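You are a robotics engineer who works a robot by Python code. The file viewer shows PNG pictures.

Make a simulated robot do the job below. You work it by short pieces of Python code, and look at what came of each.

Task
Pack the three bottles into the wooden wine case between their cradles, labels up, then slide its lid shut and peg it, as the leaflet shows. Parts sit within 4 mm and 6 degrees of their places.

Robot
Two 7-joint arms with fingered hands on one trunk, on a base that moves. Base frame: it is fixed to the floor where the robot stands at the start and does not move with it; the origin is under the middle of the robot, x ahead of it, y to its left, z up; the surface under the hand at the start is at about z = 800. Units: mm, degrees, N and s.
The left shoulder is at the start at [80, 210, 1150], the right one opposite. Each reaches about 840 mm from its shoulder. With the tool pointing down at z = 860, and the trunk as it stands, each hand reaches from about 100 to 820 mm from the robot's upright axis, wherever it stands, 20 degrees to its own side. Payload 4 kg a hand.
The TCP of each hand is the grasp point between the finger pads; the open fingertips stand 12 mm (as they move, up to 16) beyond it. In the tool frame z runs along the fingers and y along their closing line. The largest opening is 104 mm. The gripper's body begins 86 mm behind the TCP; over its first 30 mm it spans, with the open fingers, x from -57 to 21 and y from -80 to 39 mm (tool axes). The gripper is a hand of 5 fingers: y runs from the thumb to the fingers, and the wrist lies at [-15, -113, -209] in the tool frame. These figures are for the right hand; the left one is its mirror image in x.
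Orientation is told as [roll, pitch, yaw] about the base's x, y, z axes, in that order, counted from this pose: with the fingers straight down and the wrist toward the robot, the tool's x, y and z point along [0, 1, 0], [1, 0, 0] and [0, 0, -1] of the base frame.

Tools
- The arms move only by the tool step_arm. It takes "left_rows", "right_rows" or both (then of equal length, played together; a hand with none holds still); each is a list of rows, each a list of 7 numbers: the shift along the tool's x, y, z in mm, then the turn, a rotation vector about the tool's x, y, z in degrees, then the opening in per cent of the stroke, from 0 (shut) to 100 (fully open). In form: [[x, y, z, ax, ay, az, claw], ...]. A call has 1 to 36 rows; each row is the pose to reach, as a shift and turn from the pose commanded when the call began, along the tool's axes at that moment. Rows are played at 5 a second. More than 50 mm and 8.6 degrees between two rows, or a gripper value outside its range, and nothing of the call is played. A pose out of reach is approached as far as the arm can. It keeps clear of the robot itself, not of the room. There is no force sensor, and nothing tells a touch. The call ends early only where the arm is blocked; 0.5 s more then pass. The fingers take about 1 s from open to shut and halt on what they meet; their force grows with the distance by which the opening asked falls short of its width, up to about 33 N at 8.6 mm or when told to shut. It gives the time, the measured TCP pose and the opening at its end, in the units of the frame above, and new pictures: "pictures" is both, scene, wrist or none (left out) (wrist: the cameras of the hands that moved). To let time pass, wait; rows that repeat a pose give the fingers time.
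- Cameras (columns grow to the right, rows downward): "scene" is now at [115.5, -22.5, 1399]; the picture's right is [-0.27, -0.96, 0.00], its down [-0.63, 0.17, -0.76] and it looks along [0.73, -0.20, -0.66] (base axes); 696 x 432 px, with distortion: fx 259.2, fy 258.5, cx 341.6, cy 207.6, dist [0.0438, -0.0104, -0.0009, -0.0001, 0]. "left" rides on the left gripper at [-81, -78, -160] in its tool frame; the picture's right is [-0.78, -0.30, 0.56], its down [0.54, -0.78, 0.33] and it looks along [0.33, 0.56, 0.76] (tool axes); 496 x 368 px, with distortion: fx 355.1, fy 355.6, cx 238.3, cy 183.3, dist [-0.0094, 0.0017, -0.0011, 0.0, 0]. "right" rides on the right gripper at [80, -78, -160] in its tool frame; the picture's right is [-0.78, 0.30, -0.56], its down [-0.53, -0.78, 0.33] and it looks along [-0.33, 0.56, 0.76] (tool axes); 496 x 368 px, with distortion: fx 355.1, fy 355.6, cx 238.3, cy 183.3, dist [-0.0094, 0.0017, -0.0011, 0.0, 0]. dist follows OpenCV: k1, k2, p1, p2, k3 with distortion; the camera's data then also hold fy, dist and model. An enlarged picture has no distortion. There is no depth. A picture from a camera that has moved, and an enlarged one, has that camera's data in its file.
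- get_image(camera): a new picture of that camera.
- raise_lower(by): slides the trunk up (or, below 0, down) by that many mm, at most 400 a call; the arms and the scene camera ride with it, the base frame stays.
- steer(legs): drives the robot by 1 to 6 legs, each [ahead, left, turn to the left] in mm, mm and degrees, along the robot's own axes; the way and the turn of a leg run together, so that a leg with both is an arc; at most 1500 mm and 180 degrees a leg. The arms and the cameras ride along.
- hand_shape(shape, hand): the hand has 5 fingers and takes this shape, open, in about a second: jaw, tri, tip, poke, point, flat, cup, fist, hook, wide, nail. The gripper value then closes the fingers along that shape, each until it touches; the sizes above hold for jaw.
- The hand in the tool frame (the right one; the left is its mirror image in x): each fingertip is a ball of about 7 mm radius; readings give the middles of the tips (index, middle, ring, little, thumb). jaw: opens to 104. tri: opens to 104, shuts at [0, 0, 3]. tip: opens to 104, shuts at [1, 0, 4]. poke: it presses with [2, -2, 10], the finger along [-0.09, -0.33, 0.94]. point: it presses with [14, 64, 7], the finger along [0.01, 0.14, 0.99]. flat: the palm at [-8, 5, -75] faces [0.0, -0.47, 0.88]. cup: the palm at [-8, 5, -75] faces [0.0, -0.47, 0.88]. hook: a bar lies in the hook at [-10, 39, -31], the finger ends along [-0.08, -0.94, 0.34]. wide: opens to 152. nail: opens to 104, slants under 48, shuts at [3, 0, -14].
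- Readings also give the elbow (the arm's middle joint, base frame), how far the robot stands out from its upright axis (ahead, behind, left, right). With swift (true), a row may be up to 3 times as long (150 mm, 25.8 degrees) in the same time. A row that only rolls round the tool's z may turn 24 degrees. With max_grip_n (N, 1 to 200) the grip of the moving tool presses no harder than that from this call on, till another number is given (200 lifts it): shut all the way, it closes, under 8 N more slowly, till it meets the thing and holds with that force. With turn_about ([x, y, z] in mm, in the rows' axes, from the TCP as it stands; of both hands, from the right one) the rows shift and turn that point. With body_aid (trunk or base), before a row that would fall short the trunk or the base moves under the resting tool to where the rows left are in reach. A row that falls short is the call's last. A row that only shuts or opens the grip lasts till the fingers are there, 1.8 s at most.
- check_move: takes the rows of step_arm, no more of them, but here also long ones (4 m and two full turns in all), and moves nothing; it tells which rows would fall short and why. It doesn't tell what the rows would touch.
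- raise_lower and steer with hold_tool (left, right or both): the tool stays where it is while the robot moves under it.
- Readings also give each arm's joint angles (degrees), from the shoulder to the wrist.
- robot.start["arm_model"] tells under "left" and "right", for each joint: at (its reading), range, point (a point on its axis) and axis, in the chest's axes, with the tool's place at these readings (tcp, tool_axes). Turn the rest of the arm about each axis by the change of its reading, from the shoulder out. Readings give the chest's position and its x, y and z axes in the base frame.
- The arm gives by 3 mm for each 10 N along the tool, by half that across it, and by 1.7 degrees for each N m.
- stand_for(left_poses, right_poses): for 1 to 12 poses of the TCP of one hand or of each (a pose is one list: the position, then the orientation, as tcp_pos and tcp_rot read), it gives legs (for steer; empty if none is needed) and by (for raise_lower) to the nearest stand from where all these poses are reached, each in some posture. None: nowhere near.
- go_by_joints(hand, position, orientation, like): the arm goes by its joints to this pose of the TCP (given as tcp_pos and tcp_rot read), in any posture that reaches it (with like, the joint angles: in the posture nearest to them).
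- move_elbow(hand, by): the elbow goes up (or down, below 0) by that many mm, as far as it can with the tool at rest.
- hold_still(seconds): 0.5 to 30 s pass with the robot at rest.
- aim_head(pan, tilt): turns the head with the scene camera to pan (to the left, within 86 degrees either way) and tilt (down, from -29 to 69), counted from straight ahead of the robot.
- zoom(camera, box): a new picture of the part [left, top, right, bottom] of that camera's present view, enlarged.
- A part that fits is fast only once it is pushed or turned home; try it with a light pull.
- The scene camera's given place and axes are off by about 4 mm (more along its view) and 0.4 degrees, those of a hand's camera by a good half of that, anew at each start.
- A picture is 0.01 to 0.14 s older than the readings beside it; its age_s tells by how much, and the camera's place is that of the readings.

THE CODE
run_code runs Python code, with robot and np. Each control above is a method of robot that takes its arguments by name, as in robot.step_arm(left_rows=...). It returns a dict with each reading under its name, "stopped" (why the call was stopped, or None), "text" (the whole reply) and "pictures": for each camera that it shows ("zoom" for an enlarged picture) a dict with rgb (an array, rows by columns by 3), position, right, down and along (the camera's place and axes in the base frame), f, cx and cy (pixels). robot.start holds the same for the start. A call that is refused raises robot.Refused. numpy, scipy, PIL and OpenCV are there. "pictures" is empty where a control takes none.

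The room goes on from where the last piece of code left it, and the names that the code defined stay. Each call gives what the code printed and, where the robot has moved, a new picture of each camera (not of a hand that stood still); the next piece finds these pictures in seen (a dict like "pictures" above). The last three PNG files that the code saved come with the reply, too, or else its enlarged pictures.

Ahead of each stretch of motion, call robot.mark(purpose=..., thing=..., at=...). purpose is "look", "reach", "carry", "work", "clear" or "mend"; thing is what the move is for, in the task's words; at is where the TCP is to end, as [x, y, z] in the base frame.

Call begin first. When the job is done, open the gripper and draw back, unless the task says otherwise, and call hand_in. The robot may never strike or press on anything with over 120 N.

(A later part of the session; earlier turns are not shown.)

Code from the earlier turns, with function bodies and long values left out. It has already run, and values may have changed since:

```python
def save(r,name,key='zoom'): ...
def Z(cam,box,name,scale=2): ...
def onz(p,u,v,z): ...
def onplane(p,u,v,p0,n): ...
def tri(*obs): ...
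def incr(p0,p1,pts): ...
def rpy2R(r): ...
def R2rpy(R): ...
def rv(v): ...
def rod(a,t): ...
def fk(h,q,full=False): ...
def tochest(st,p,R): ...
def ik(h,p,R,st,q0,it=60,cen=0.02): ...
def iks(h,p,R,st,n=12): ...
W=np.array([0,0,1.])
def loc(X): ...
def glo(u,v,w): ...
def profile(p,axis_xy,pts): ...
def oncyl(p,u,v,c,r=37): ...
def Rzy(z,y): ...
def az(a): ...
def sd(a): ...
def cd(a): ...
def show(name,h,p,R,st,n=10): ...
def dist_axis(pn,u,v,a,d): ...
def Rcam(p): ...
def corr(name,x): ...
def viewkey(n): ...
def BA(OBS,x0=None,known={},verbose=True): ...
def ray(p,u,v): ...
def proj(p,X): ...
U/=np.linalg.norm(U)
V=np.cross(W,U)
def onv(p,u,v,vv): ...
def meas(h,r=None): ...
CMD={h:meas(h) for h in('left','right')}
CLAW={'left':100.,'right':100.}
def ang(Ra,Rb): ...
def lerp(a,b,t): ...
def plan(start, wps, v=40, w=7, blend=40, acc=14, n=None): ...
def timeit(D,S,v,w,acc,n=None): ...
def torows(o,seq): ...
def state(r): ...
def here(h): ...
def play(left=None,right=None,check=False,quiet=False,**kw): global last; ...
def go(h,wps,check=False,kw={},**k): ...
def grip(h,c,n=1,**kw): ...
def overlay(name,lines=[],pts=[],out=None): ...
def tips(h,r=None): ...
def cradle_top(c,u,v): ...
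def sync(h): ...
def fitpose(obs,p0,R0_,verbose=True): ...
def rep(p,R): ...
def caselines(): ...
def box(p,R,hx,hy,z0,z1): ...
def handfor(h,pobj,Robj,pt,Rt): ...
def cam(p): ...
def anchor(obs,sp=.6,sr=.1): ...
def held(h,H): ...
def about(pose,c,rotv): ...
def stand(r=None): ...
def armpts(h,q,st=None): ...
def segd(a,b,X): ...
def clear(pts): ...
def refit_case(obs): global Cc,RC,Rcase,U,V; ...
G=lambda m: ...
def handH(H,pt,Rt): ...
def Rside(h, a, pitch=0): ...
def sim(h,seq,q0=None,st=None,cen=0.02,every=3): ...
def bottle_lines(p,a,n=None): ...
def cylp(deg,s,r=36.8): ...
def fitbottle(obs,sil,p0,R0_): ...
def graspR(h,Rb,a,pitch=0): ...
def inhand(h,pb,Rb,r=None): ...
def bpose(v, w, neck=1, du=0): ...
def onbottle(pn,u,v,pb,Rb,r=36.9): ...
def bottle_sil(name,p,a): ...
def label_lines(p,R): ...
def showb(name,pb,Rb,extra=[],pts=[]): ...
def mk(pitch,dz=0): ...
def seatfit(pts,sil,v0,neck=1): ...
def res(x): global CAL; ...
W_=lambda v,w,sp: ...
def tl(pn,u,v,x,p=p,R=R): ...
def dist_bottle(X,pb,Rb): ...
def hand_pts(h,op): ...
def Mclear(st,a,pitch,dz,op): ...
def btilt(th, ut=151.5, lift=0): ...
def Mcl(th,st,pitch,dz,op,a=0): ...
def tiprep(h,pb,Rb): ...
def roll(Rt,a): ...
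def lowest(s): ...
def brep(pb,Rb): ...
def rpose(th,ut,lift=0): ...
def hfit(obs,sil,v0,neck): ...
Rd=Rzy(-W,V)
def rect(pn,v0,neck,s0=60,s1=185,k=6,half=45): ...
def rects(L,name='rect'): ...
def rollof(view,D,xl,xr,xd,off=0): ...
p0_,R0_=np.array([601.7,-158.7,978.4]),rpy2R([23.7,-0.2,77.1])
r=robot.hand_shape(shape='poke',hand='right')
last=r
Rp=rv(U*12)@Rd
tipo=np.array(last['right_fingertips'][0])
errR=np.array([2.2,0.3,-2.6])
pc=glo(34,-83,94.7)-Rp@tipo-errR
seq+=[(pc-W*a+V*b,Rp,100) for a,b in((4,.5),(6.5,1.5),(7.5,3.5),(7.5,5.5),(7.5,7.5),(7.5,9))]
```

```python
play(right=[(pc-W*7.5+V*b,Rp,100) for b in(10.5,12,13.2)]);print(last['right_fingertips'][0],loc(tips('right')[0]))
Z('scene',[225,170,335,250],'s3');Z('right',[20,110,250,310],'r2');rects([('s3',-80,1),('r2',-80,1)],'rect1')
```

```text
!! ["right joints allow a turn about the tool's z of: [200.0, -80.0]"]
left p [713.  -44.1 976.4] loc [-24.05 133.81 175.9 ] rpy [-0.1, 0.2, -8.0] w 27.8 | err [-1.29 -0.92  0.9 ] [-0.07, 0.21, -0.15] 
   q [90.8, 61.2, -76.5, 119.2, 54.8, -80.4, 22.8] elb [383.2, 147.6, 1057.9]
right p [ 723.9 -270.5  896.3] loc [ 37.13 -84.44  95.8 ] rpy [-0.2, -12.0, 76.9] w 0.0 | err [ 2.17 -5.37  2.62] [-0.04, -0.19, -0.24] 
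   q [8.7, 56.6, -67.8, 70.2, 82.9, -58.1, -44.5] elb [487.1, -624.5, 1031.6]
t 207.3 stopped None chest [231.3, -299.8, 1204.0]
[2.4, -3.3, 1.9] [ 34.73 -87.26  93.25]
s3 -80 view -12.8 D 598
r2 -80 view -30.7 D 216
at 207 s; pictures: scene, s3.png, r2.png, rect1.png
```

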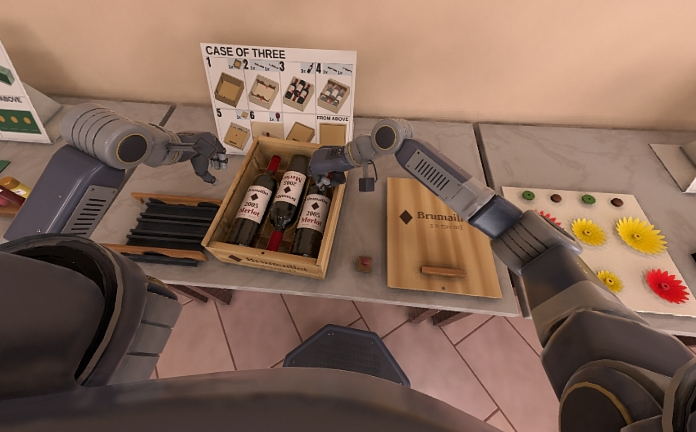

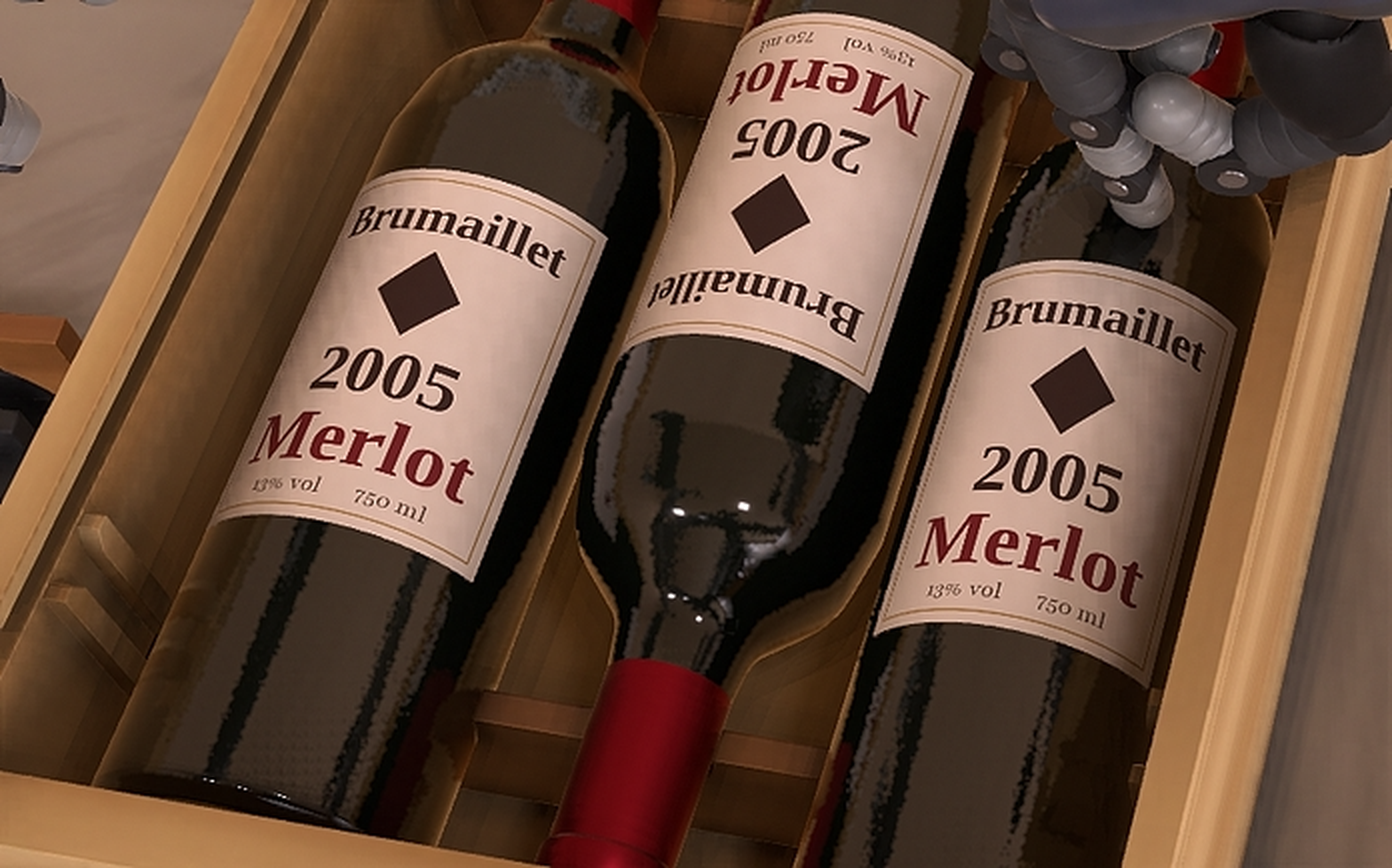

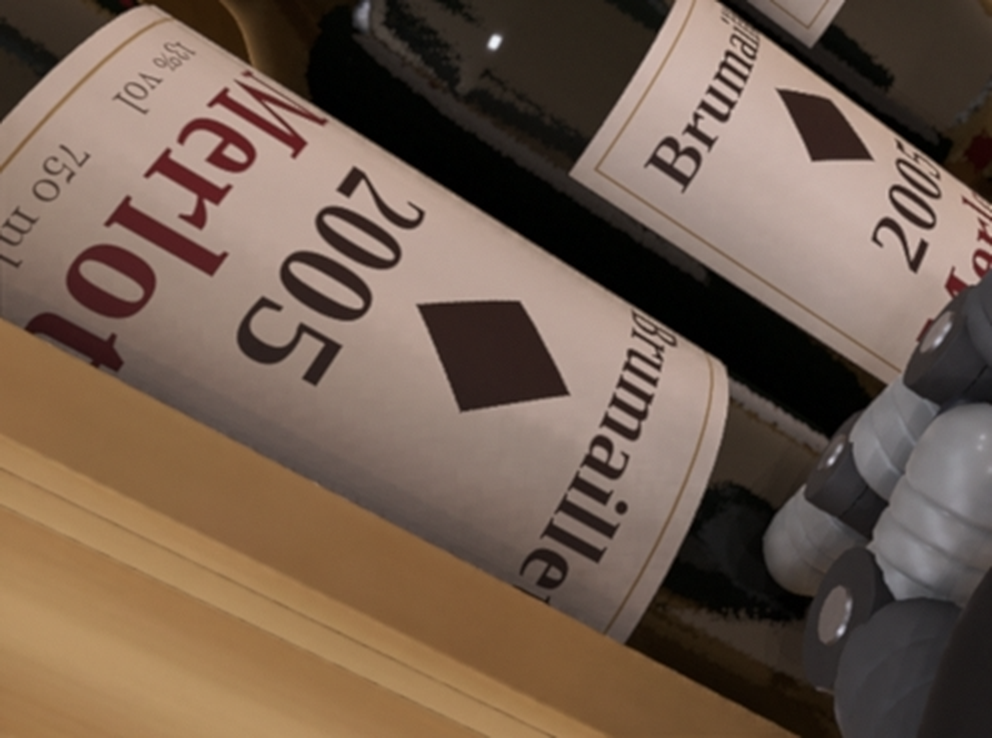

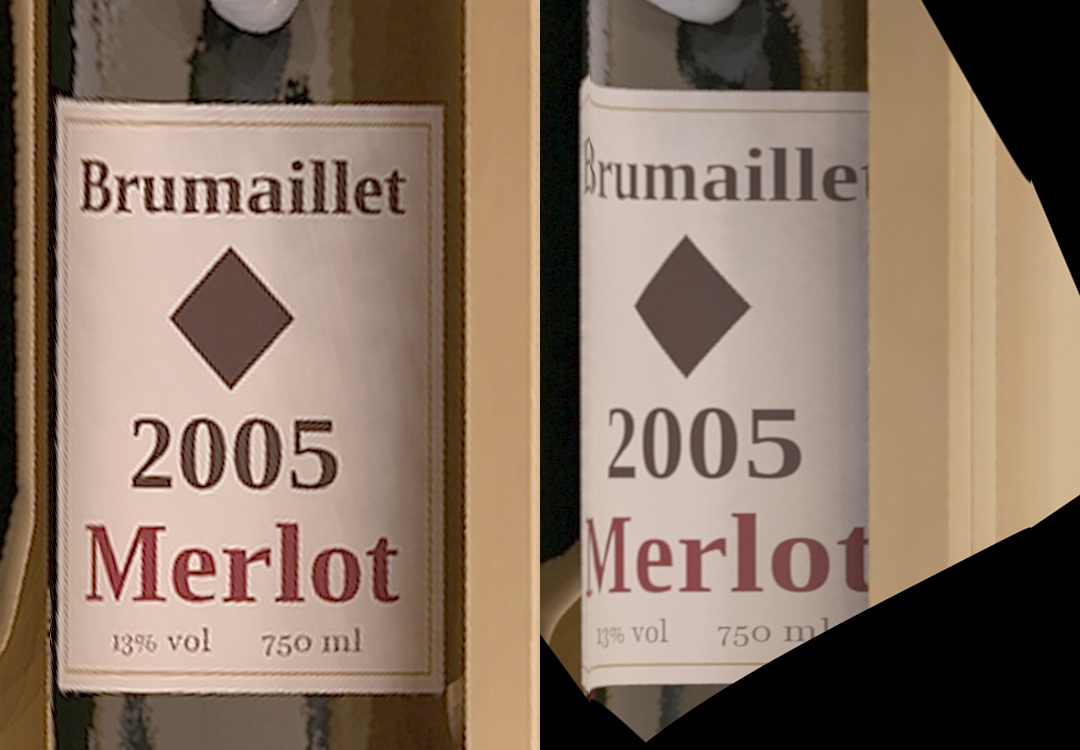

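```python
play(right=[(pc-W*a+V*b,Rp,100) for a,b in((7.3,14.7),(7,16.2),(6.8,17.7))]);print(last['right_fingertips'][0],loc(tips('right')[0]))
Z('scene',[225,170,335,250],'s3');Z('right',[20,110,250,310],'r2');rects([('s3',-80,1),('r2',-80,1)],'rect1')
```

```text
!! ["right joints allow a turn about the tool's z of: [200.0, -70.0]"]
left p [714.1 -41.9 975.9] loc [-23.47 136.2  175.4 ] rpy [-0.2, 0.3, -8.0] w 27.8 | err [-0.19  1.28  0.4 ] [-0.16, 0.32, -0.15] 
   q [90.9, 61.3, -76.4, 119.3, 54.8, -80.4, 22.8] elb [388.7, 145.4, 1055.3]
right p [ 726.  -260.8  892.4] loc [ 37.02 -74.51  91.9 ] rpy [-0.3, -12.1, 76.9] w 0.0 | err [ 3.26 -0.06 -1.98] [0.03, -0.31, -0.26] 
   q [7.4, 56.5, -67.8, 69.4, 82.6, -57.1, -44.4] elb [488.6, -620.9, 1033.0]
t 208.5 stopped None chest [232.0, -296.9, 1204.0]
[1.7, 7.5, 5.0] [ 35.37 -66.12  88.57]
s3 -80 view -12.5 D 597
r2 -80 view -29.1 D 208
at 209 s; pictures: scene, right, s3.png, r2.png, rect1.png
```

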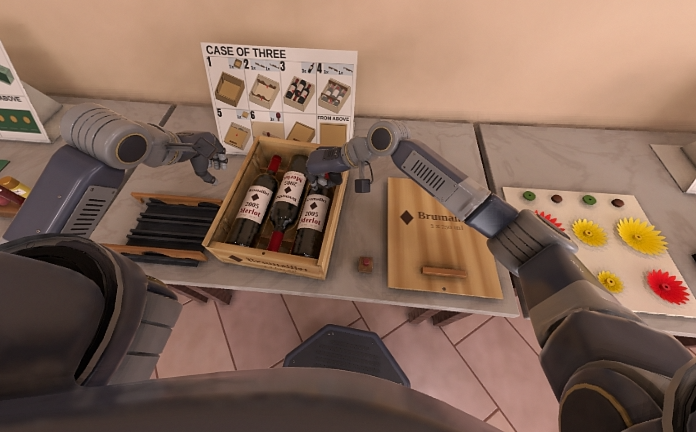

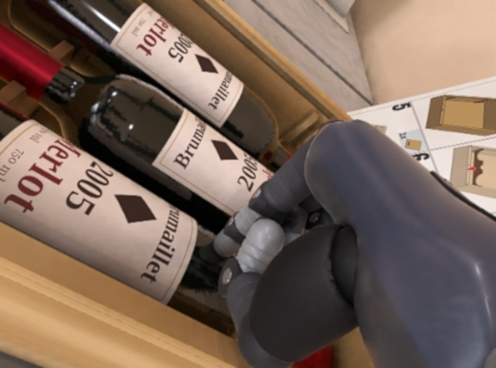

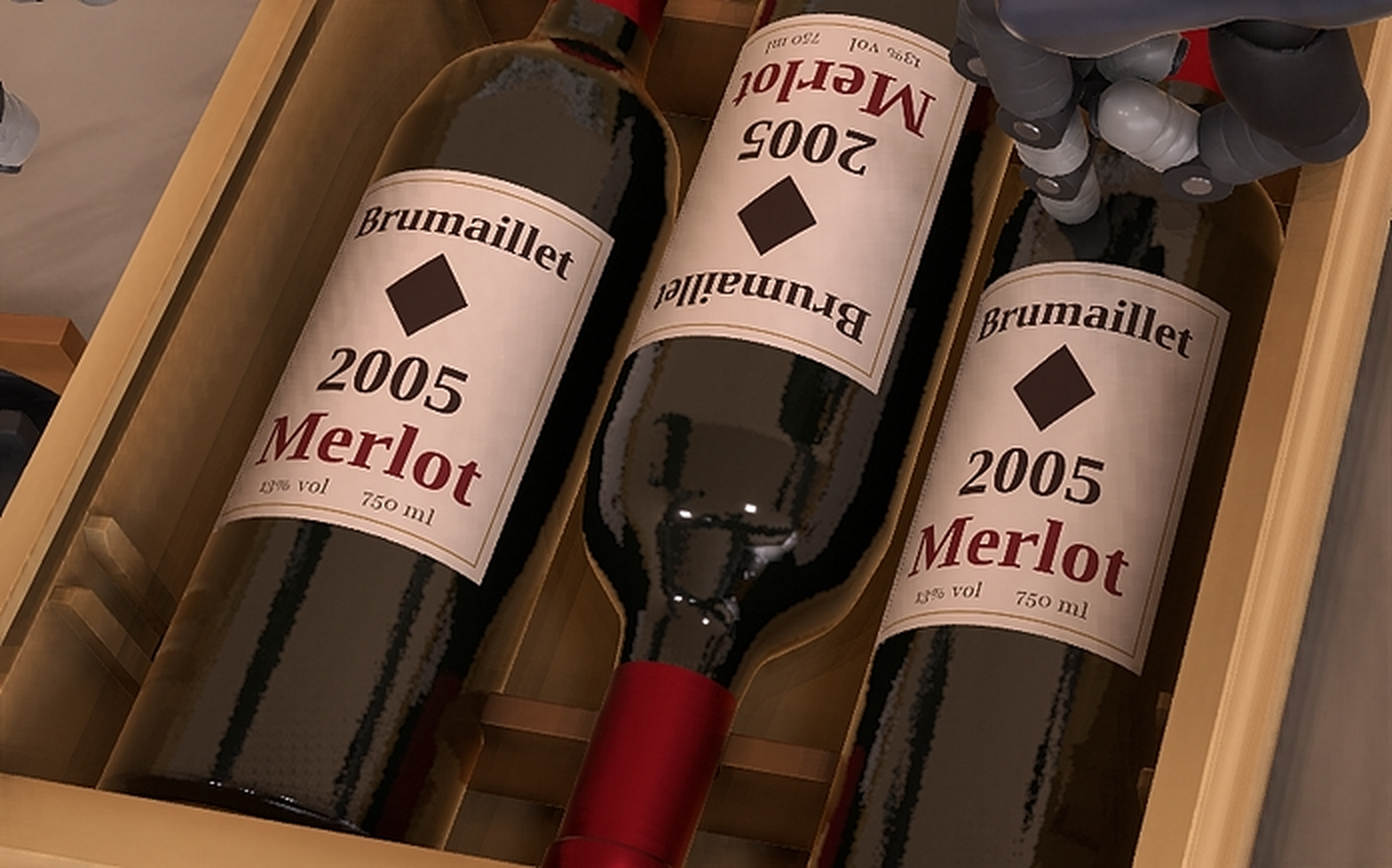

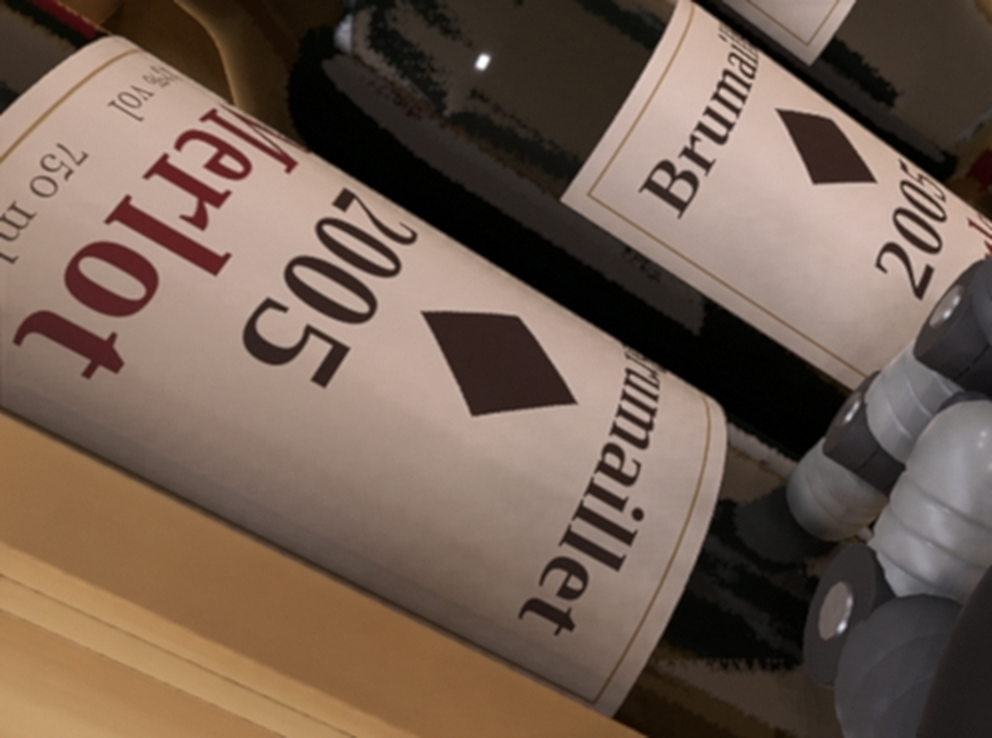

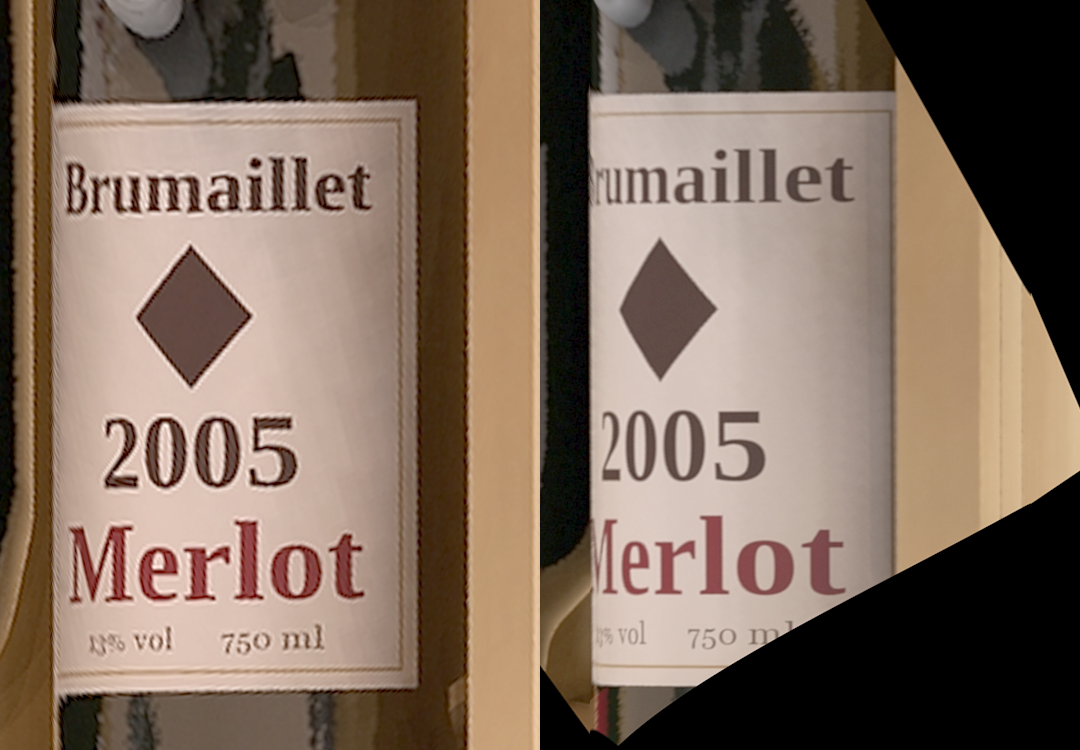

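```python
tipo=np.array([1.8,7.8,5.1]);errR=np.array([2.9,0.1,-2.3])
def pol(a,r,v0=-80,u=35): return (glo(u,v0-r*sd(a),51+r*cd(a))-Rp@tipo-errR,Rp,100)
robot.mark(purpose='mend',thing='right-hand bottle in the case',at=pol(19,36)[0].tolist())
seq=[pol(-19,45),pol(-13,48),pol(-6,48),pol(-3,45),pol(-3,41),pol(-1,38),pol(2,36.3),pol(6,36),pol(10,36),pol(13,36)]
play(right=seq);print(last['right_fingertips'][0],loc(tips('right')[0]))
Z('scene',[225,170,335,250],'s3');rects([('s3',-80,1),('s3',80,1)],'rect1')
```

```text
!! ["right joints allow a turn about the tool's z of: [220.0, -90.0]"]
left p [714.1 -41.6 975.9] loc [-23.54 136.5  175.4 ] rpy [-0.2, 0.3, -8.0] w 27.8 | err [-0.19  1.58  0.4 ] [-0.16, 0.32, -0.15] 
   q [90.7, 61.3, -76.4, 119.3, 54.8, -80.5, 22.9] elb [388.7, 145.4, 1055.3]
right p [ 721.  -279.8  894.4] loc [ 36.38 -94.15  93.9 ] rpy [-0.3, -11.8, 77.0] w 0.0 | err [3.08 2.77 2.16] [-0.26, -0.24, -0.16] 
   q [11.3, 56.0, -68.8, 72.1, 83.2, -58.4, -45.0] elb [477.0, -634.2, 1029.9]
t 211.1 stopped None chest [233.4, -296.9, 1203.7]
[1.8, -0.9, 2.7] [ 34.6  -94.47  91.06]
s3 -80 view -12.4 D 596
s3 80 view -26.3 D 650
at 211 s; pictures: scene, right, s3.png, rect1.png
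```

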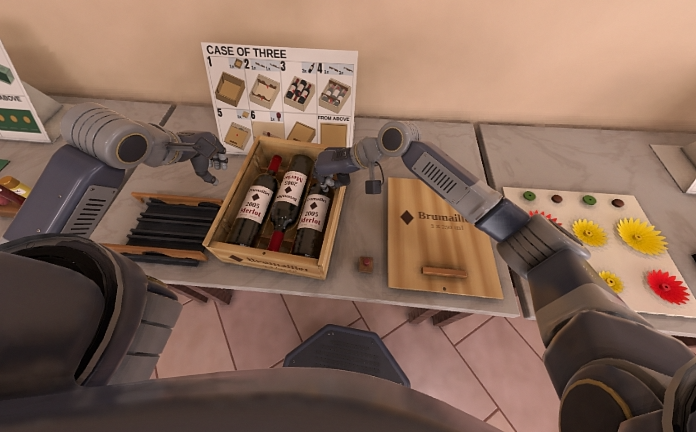

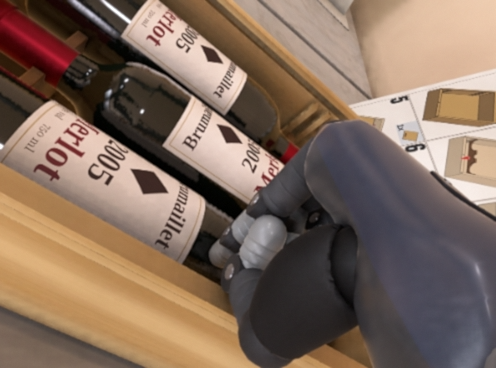

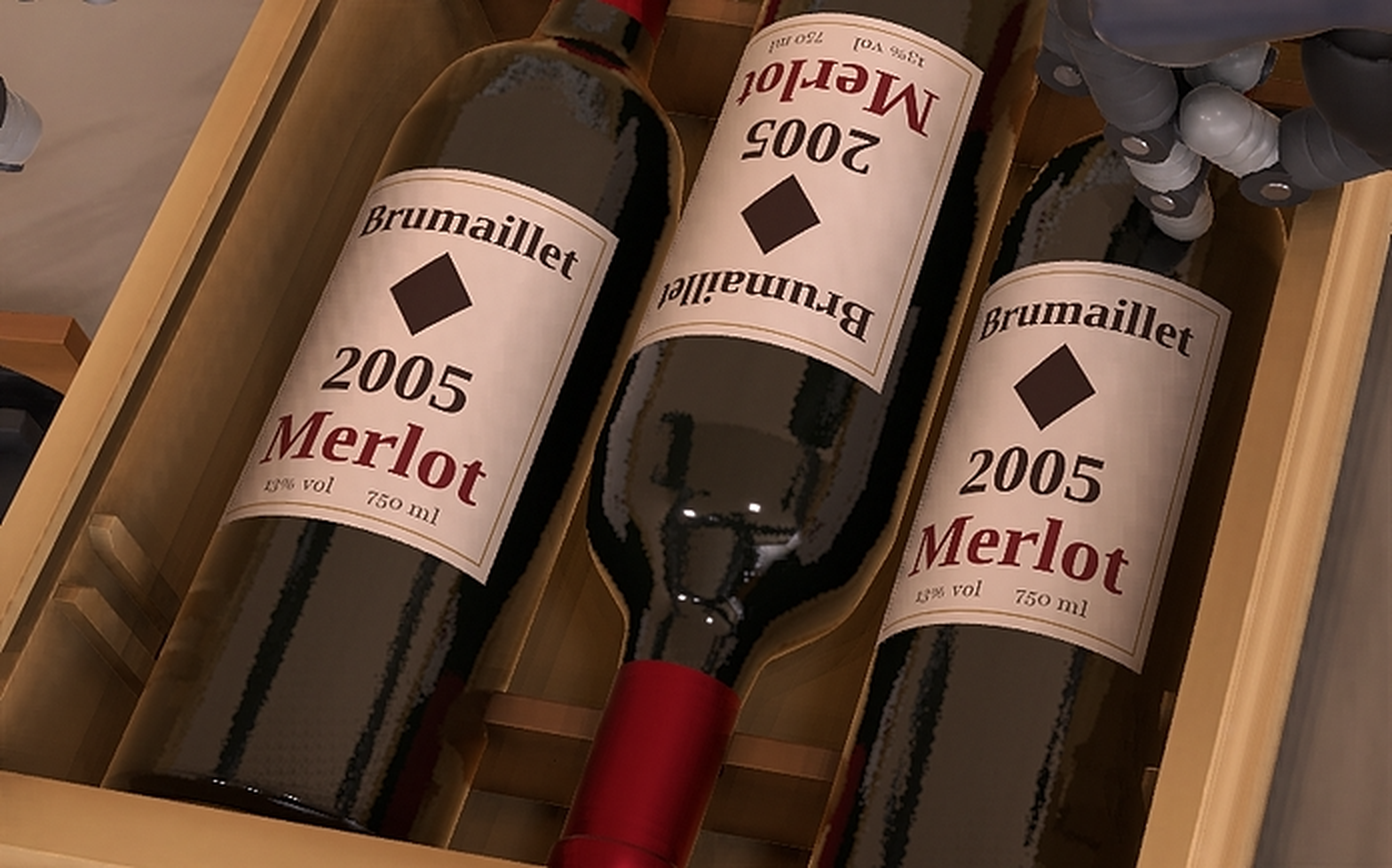

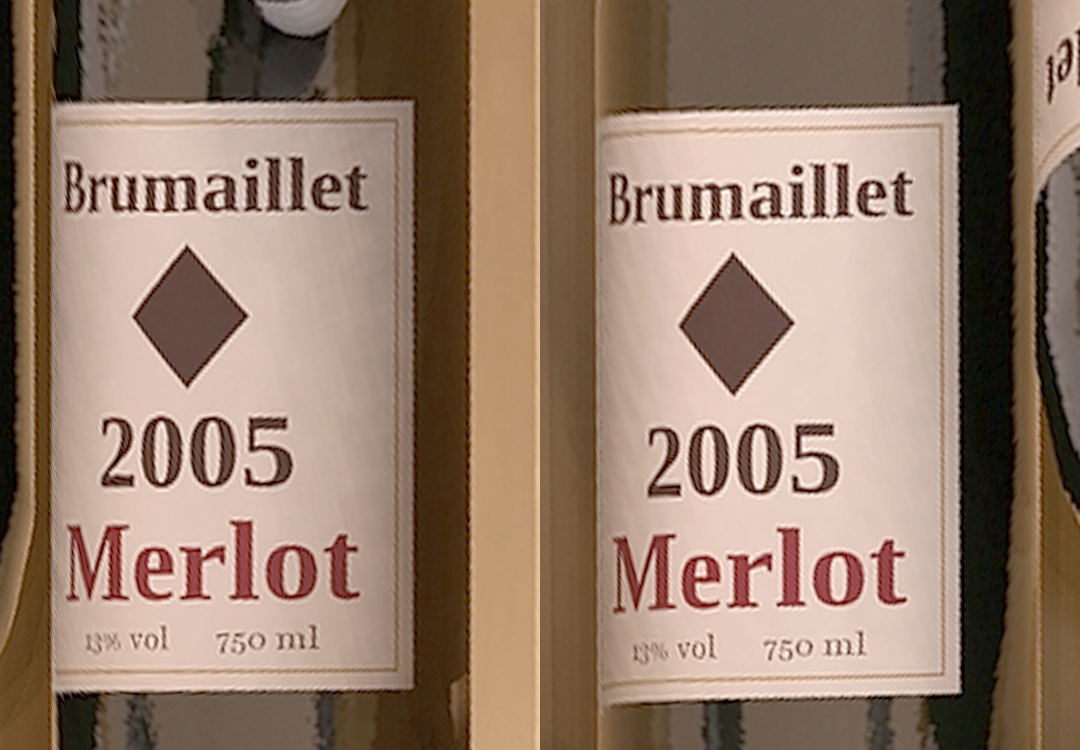

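```python
p,R=CMD['right'];Rj=rv(U*-6)@Rd
pe=glo(30,-74,133)-errR
robot.mark(purpose='mend',thing='right-hand bottle in the case',at=pe.tolist())
play(right=plan(here('right'),[(p+W*12+V*2,R,100,8),(pe,Rj,100)],v=20,acc=6,blend=5));print(last['right_fingertips'])
r=robot.hand_shape(shape='jaw',hand='right');last=r;CLAW['right']=100
Z('scene',[225,170,335,250],'s3');Z('right',[0,80,280,368],'r2');rects([('s3',-80,1),('r2',-80,1)],'rect1');Z('left',[290,100,496,368],'l2');rects([('s3',80,1),('l2',80,1),('s3',0,-1)],'rect2')
```

```text
!! ["right joints allow a turn about the tool's z of: [160.0, -60.0]"]
left p [714.2 -42.9 975.4] loc [-23.15 135.25 174.9 ] rpy [-0.2, 0.3, -8.0] w 27.8 | err [-0.09  0.28 -0.1 ] [-0.16, 0.32, -0.15] 
   q [90.9, 61.1, -76.6, 119.3, 54.7, -80.4, 22.8] elb [385.5, 151.0, 1054.8]
right p [ 719.2 -259.5  934.3] loc [ 30.1  -74.76 133.8 ] rpy [0.3, 5.9, 76.9] w 0.0 | err [ 2.82 -0.67 -1.5 ] [0.16, 0.27, -0.23] 
   q [-1.4, 71.5, -71.7, 66.2, 79.7, -70.4, -27.9] elb [534.3, -591.6, 1102.4]
t 212.8 stopped None chest [232.3, -297.3, 1205.5]
[[2.4, 0.0, 3.0], [-9.6, -4.6, -47.0], [-25.0, -7.5, -55.2], [-37.5, -9.1, -61.2], [5.6, -4.7, -41.0]]
s3 -80 view -12.6 D 598
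r2 -80 view -12.3 D 257
s3 80 view -26.4 D 652
l2 80 view -6.4 D 286
s3 0 view -19.8 D 620
at 216 s; pictures: scene, right, rect1.png, l2.png, rect2.png
```

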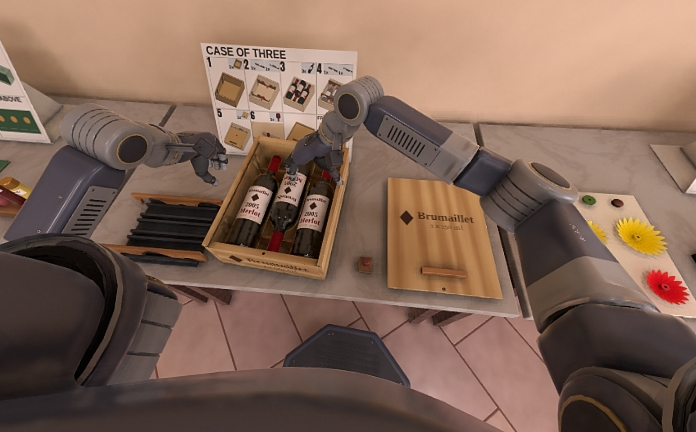

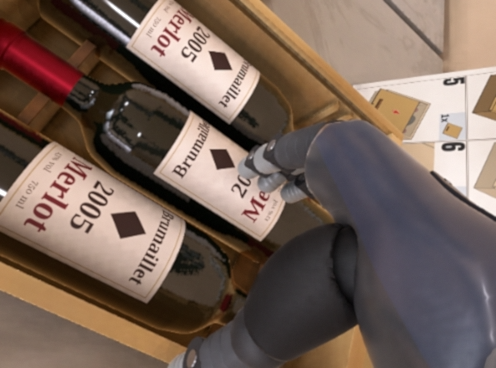

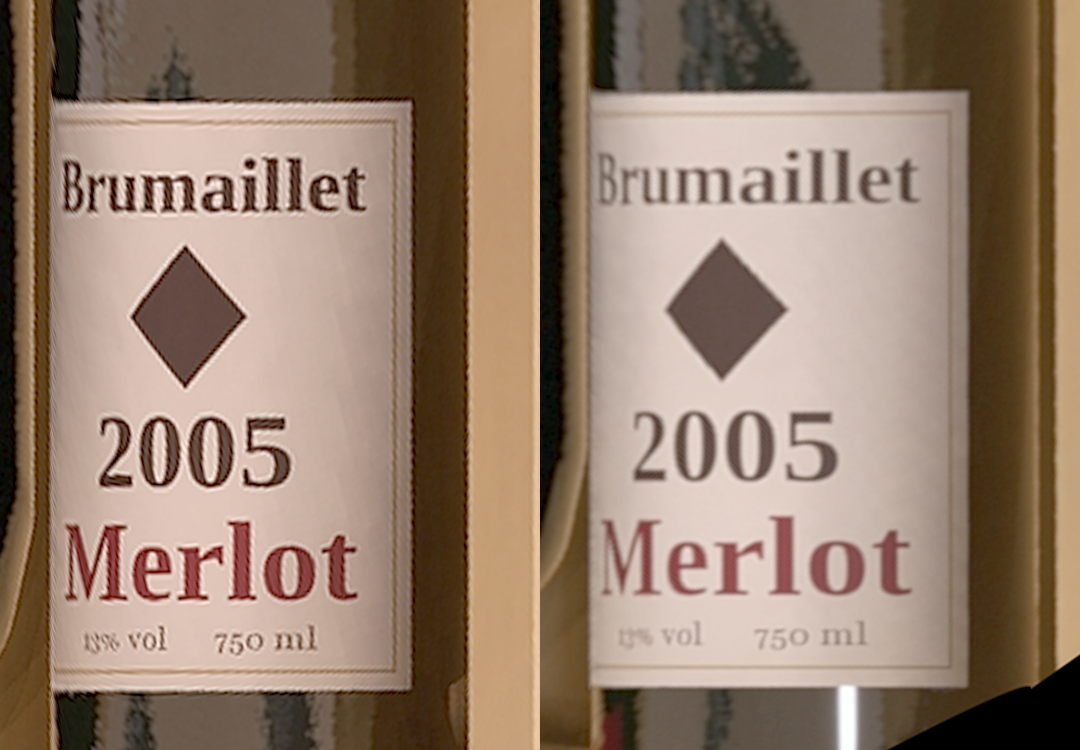

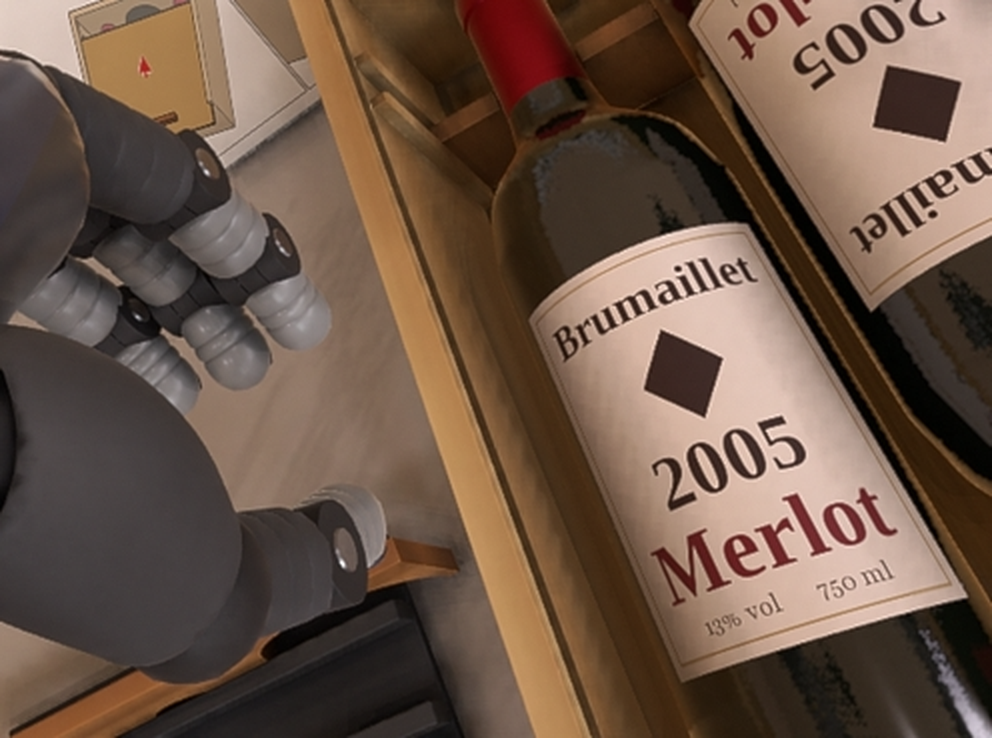

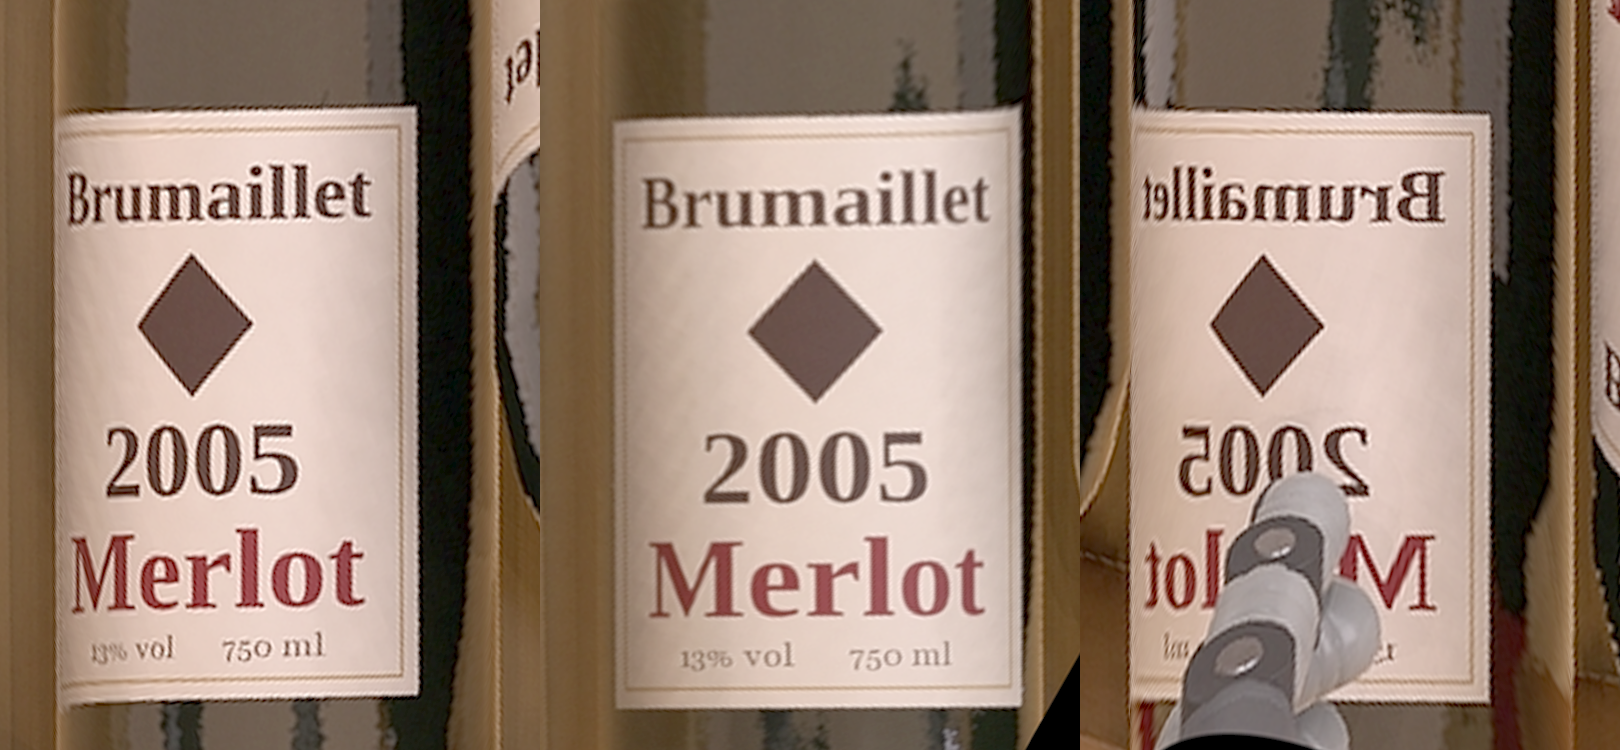

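```python
errR=meas('right')[0]-CMD['right'][0];Rp=Rj;tipo=np.array([0,5.5,4.])
def pol(a,r,v0=-80,u=29,c=0): return (glo(u,v0-r*sd(a),51+r*cd(a))-Rp@tipo-errR,Rp,c)
robot.mark(purpose='mend',thing='right-hand bottle in the case',at=pol(18,34)[0].tolist())
seq=[pol(-2,78,c=70),pol(-2,73,c=40),pol(-2,65,c=10),pol(-2,57),pol(-2,50),pol(-2,46)]
play(right=seq,quiet=True);print(last['right_fingertips'],meas('right')[0]-CMD['right'][0])
tipo=np.array([0,np.mean([last['right_fingertips'][i][1] for i in(0,1)]),4.]);errR=meas('right')[0]-CMD['right'][0]
seq=[pol(-2,42.5),pol(-1,39),pol(1,36),pol(4,34),pol(7,33.5),pol(10,33.5)]
play(right=seq);print(last['right_fingertips'],[loc(t) for t in tips('right')[:2]])
Z('scene',[225,170,335,250],'s3');Z('right',[0,80,280,368],'r2');rects([('s3',-80,1),('r2',-80,1),('s3',80,1)],'rect1')
```

```text
!! ["right joints allow a turn about the tool's z of: [170.0, -60.0]"]
[[6.0, 8.1, 4.1], [-11.3, 14.0, 3.7], [-27.9, 12.9, 1.7], [-43.1, 14.2, -12.4], [-0.5, -19.3, 2.6]] [ 2.93 -1.25 -1.72]
!! ["right joints allow a turn about the tool's z of: [170.0, -60.0]"]
left p [714.  -42.8 975.5] loc [-23.36 135.3  175.  ] rpy [-0.2, 0.3, -8.0] w 27.8 | err [-0.29  0.38  0.  ] [-0.16, 0.32, -0.15] 
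   q [90.8, 61.2, -76.4, 119.3, 54.8, -80.4, 22.8] elb [386.5, 151.3, 1055.6]
right p [ 712.  -278.7  891.7] loc [ 27.37 -95.09  91.2 ] rpy [0.1, 5.7, 76.9] w 0.1 | err [1.63 0.39 0.35] [0.31, 0.03, -0.21] 
   q [2.7, 66.5, -74.6, 68.2, 77.9, -66.9, -30.6] elb [518.0, -610.4, 1079.8]
t 220.2 stopped None chest [231.6, -297.2, 1203.4]
[[5.9, 0.6, 2.6], [-12.3, 0.8, 3.7], [-28.6, 3.5, -0.3], [-43.2, 5.2, -11.6], [-2.0, 0.5, -0.3]] [array([ 21.46, -94.73,  88.56]), array([ 39.66, -94.7 ,  87.42])]
s3 -80 view -12.6 D 597
r2 -80 view -19.7 D 220
s3 80 view -26.5 D 651
at 220 s; pictures: scene, right, s3.png, r2.png, rect1.png
```

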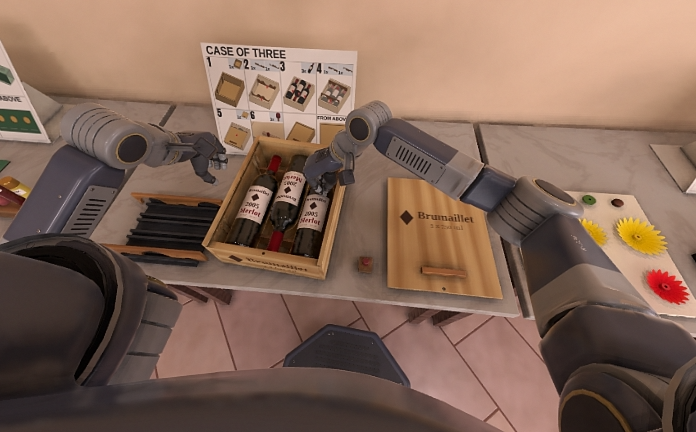

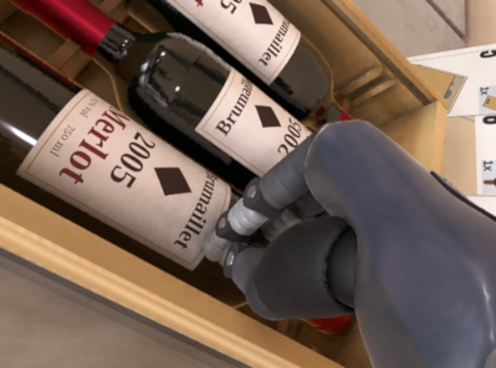

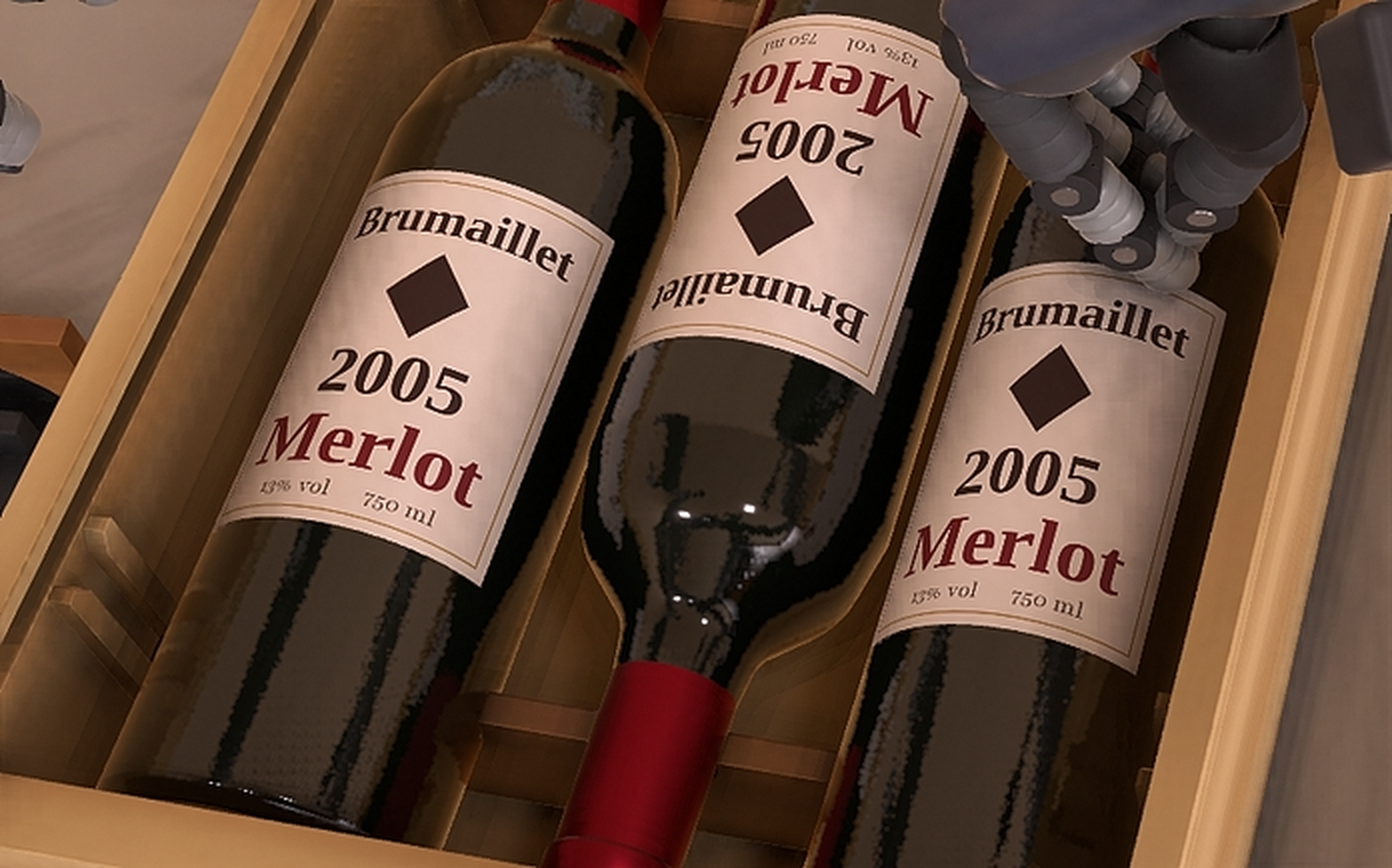

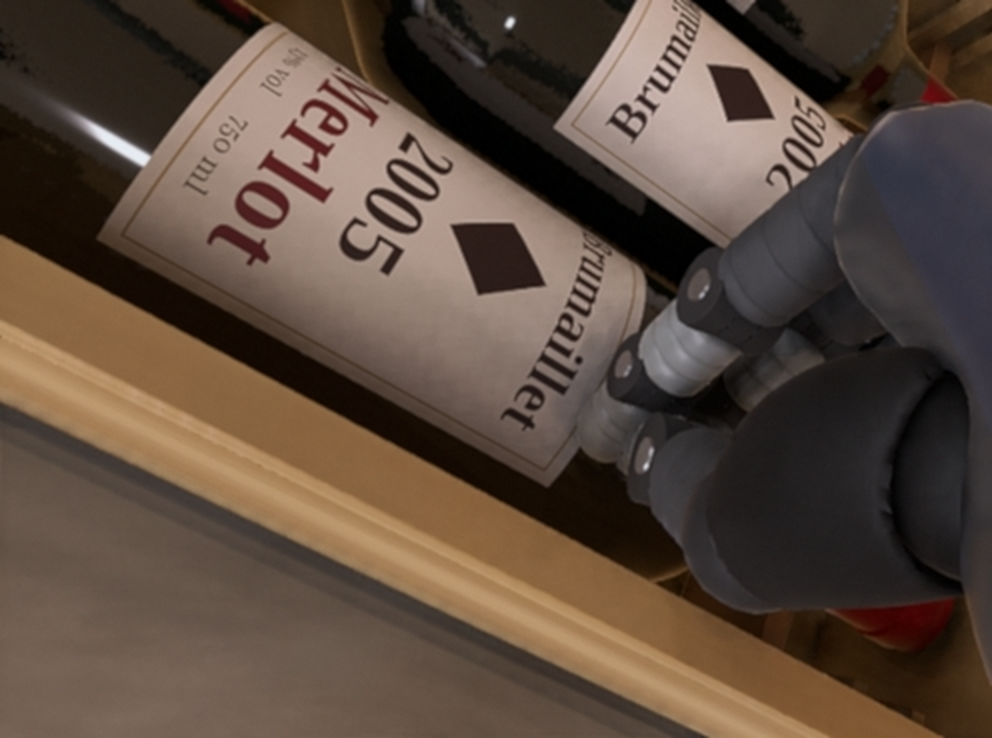

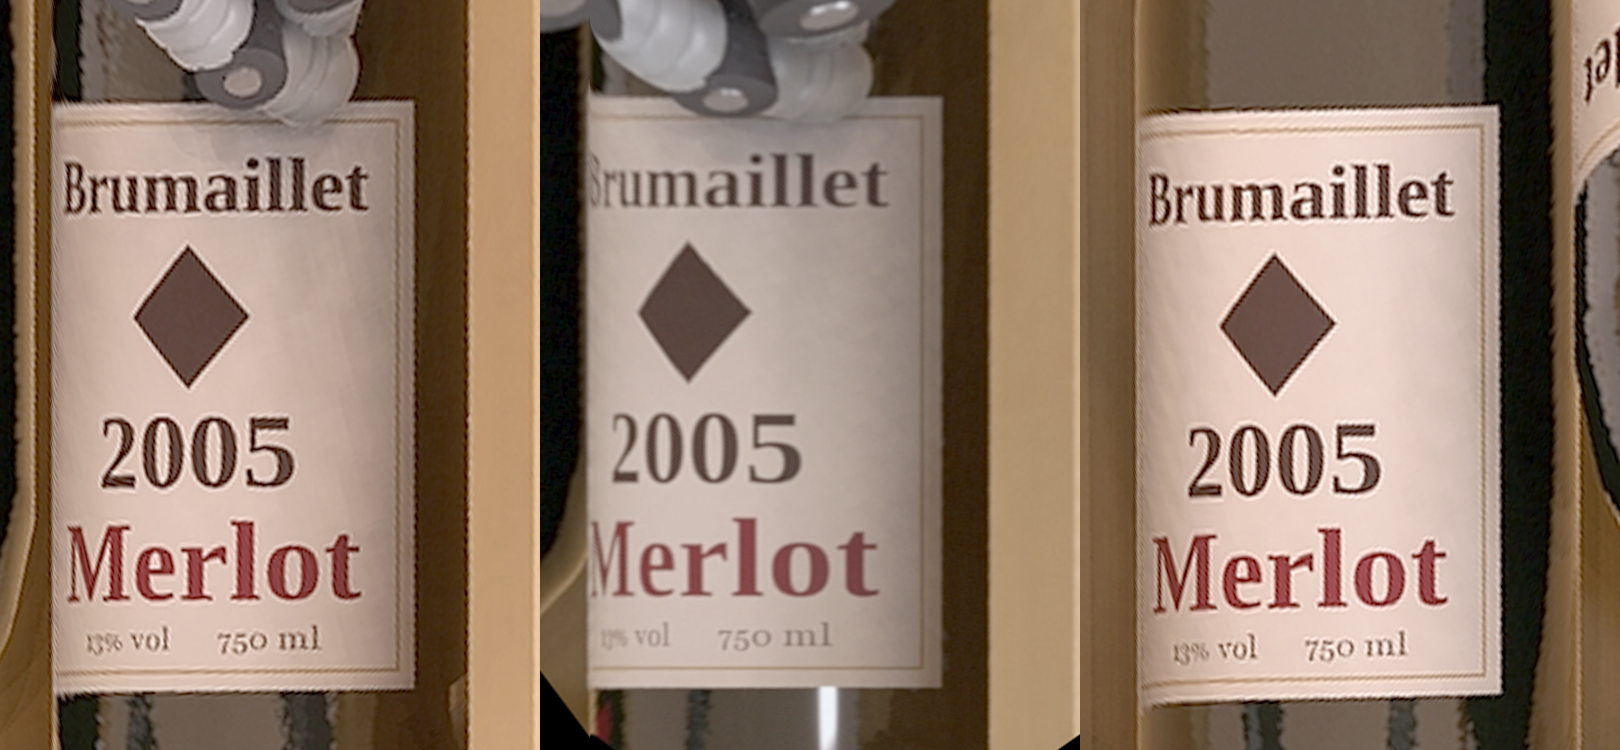

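```python
tipo=np.array([0,1.0,3.2]);errR=np.array([2.3,-0.6,-1.7])
seq=[pol(18,44),pol(8,46),pol(-2,45.5),pol(-3,42),pol(-3,38.5),pol(-2,35.5),pol(1,33.3),pol(4,32.5),pol(7,32.5),pol(10,32.5)]
play(right=seq);print(last['right_fingertips'],[loc(t) for t in tips('right')[:2]])
Z('scene',[225,170,335,250],'s3');Z('right',[0,80,280,368],'r2');rects([('s3',-80,1),('r2',-80,1),('s3',80,1)],'rect1')
```

```text
!! ["right joints allow a turn about the tool's z of: [160.0, -60.0]"]
left p [714.9 -44.2 976. ] loc [-22.17 134.14 175.5 ] rpy [-0.1, 0.2, -8.0] w 27.8 | err [ 0.61 -1.02  0.5 ] [-0.07, 0.21, -0.15] 
   q [90.7, 61.3, -76.5, 119.1, 54.7, -80.4, 22.8] elb [386.7, 149.4, 1054.4]
right p [ 716.6 -269.2  894.6] loc [ 29.73 -84.8   94.1 ] rpy [-0.2, 5.3, 76.7] w 0.1 | err [3.35 0.7  6.11] [0.64, -0.35, -0.38] 
   q [0.4, 66.9, -73.5, 66.1, 77.5, -66.6, -30.6] elb [524.2, -602.1, 1081.9]
t 222.7 stopped None chest [230.7, -298.0, 1203.8]
[[6.7, 0.2, 3.1], [-6.9, 3.1, 4.8], [-28.6, 3.5, -0.3], [-43.2, 5.2, -11.6], [-1.0, 1.2, -0.3]] [array([ 23.04, -84.84,  90.97]), array([ 36.66, -82.2 ,  89.06])]
s3 -80 view -12.7 D 598
r2 -80 view -17.3 D 219
s3 80 view -26.6 D 652
at 223 s; pictures: scene, right, s3.png, r2.png, rect1.png
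```

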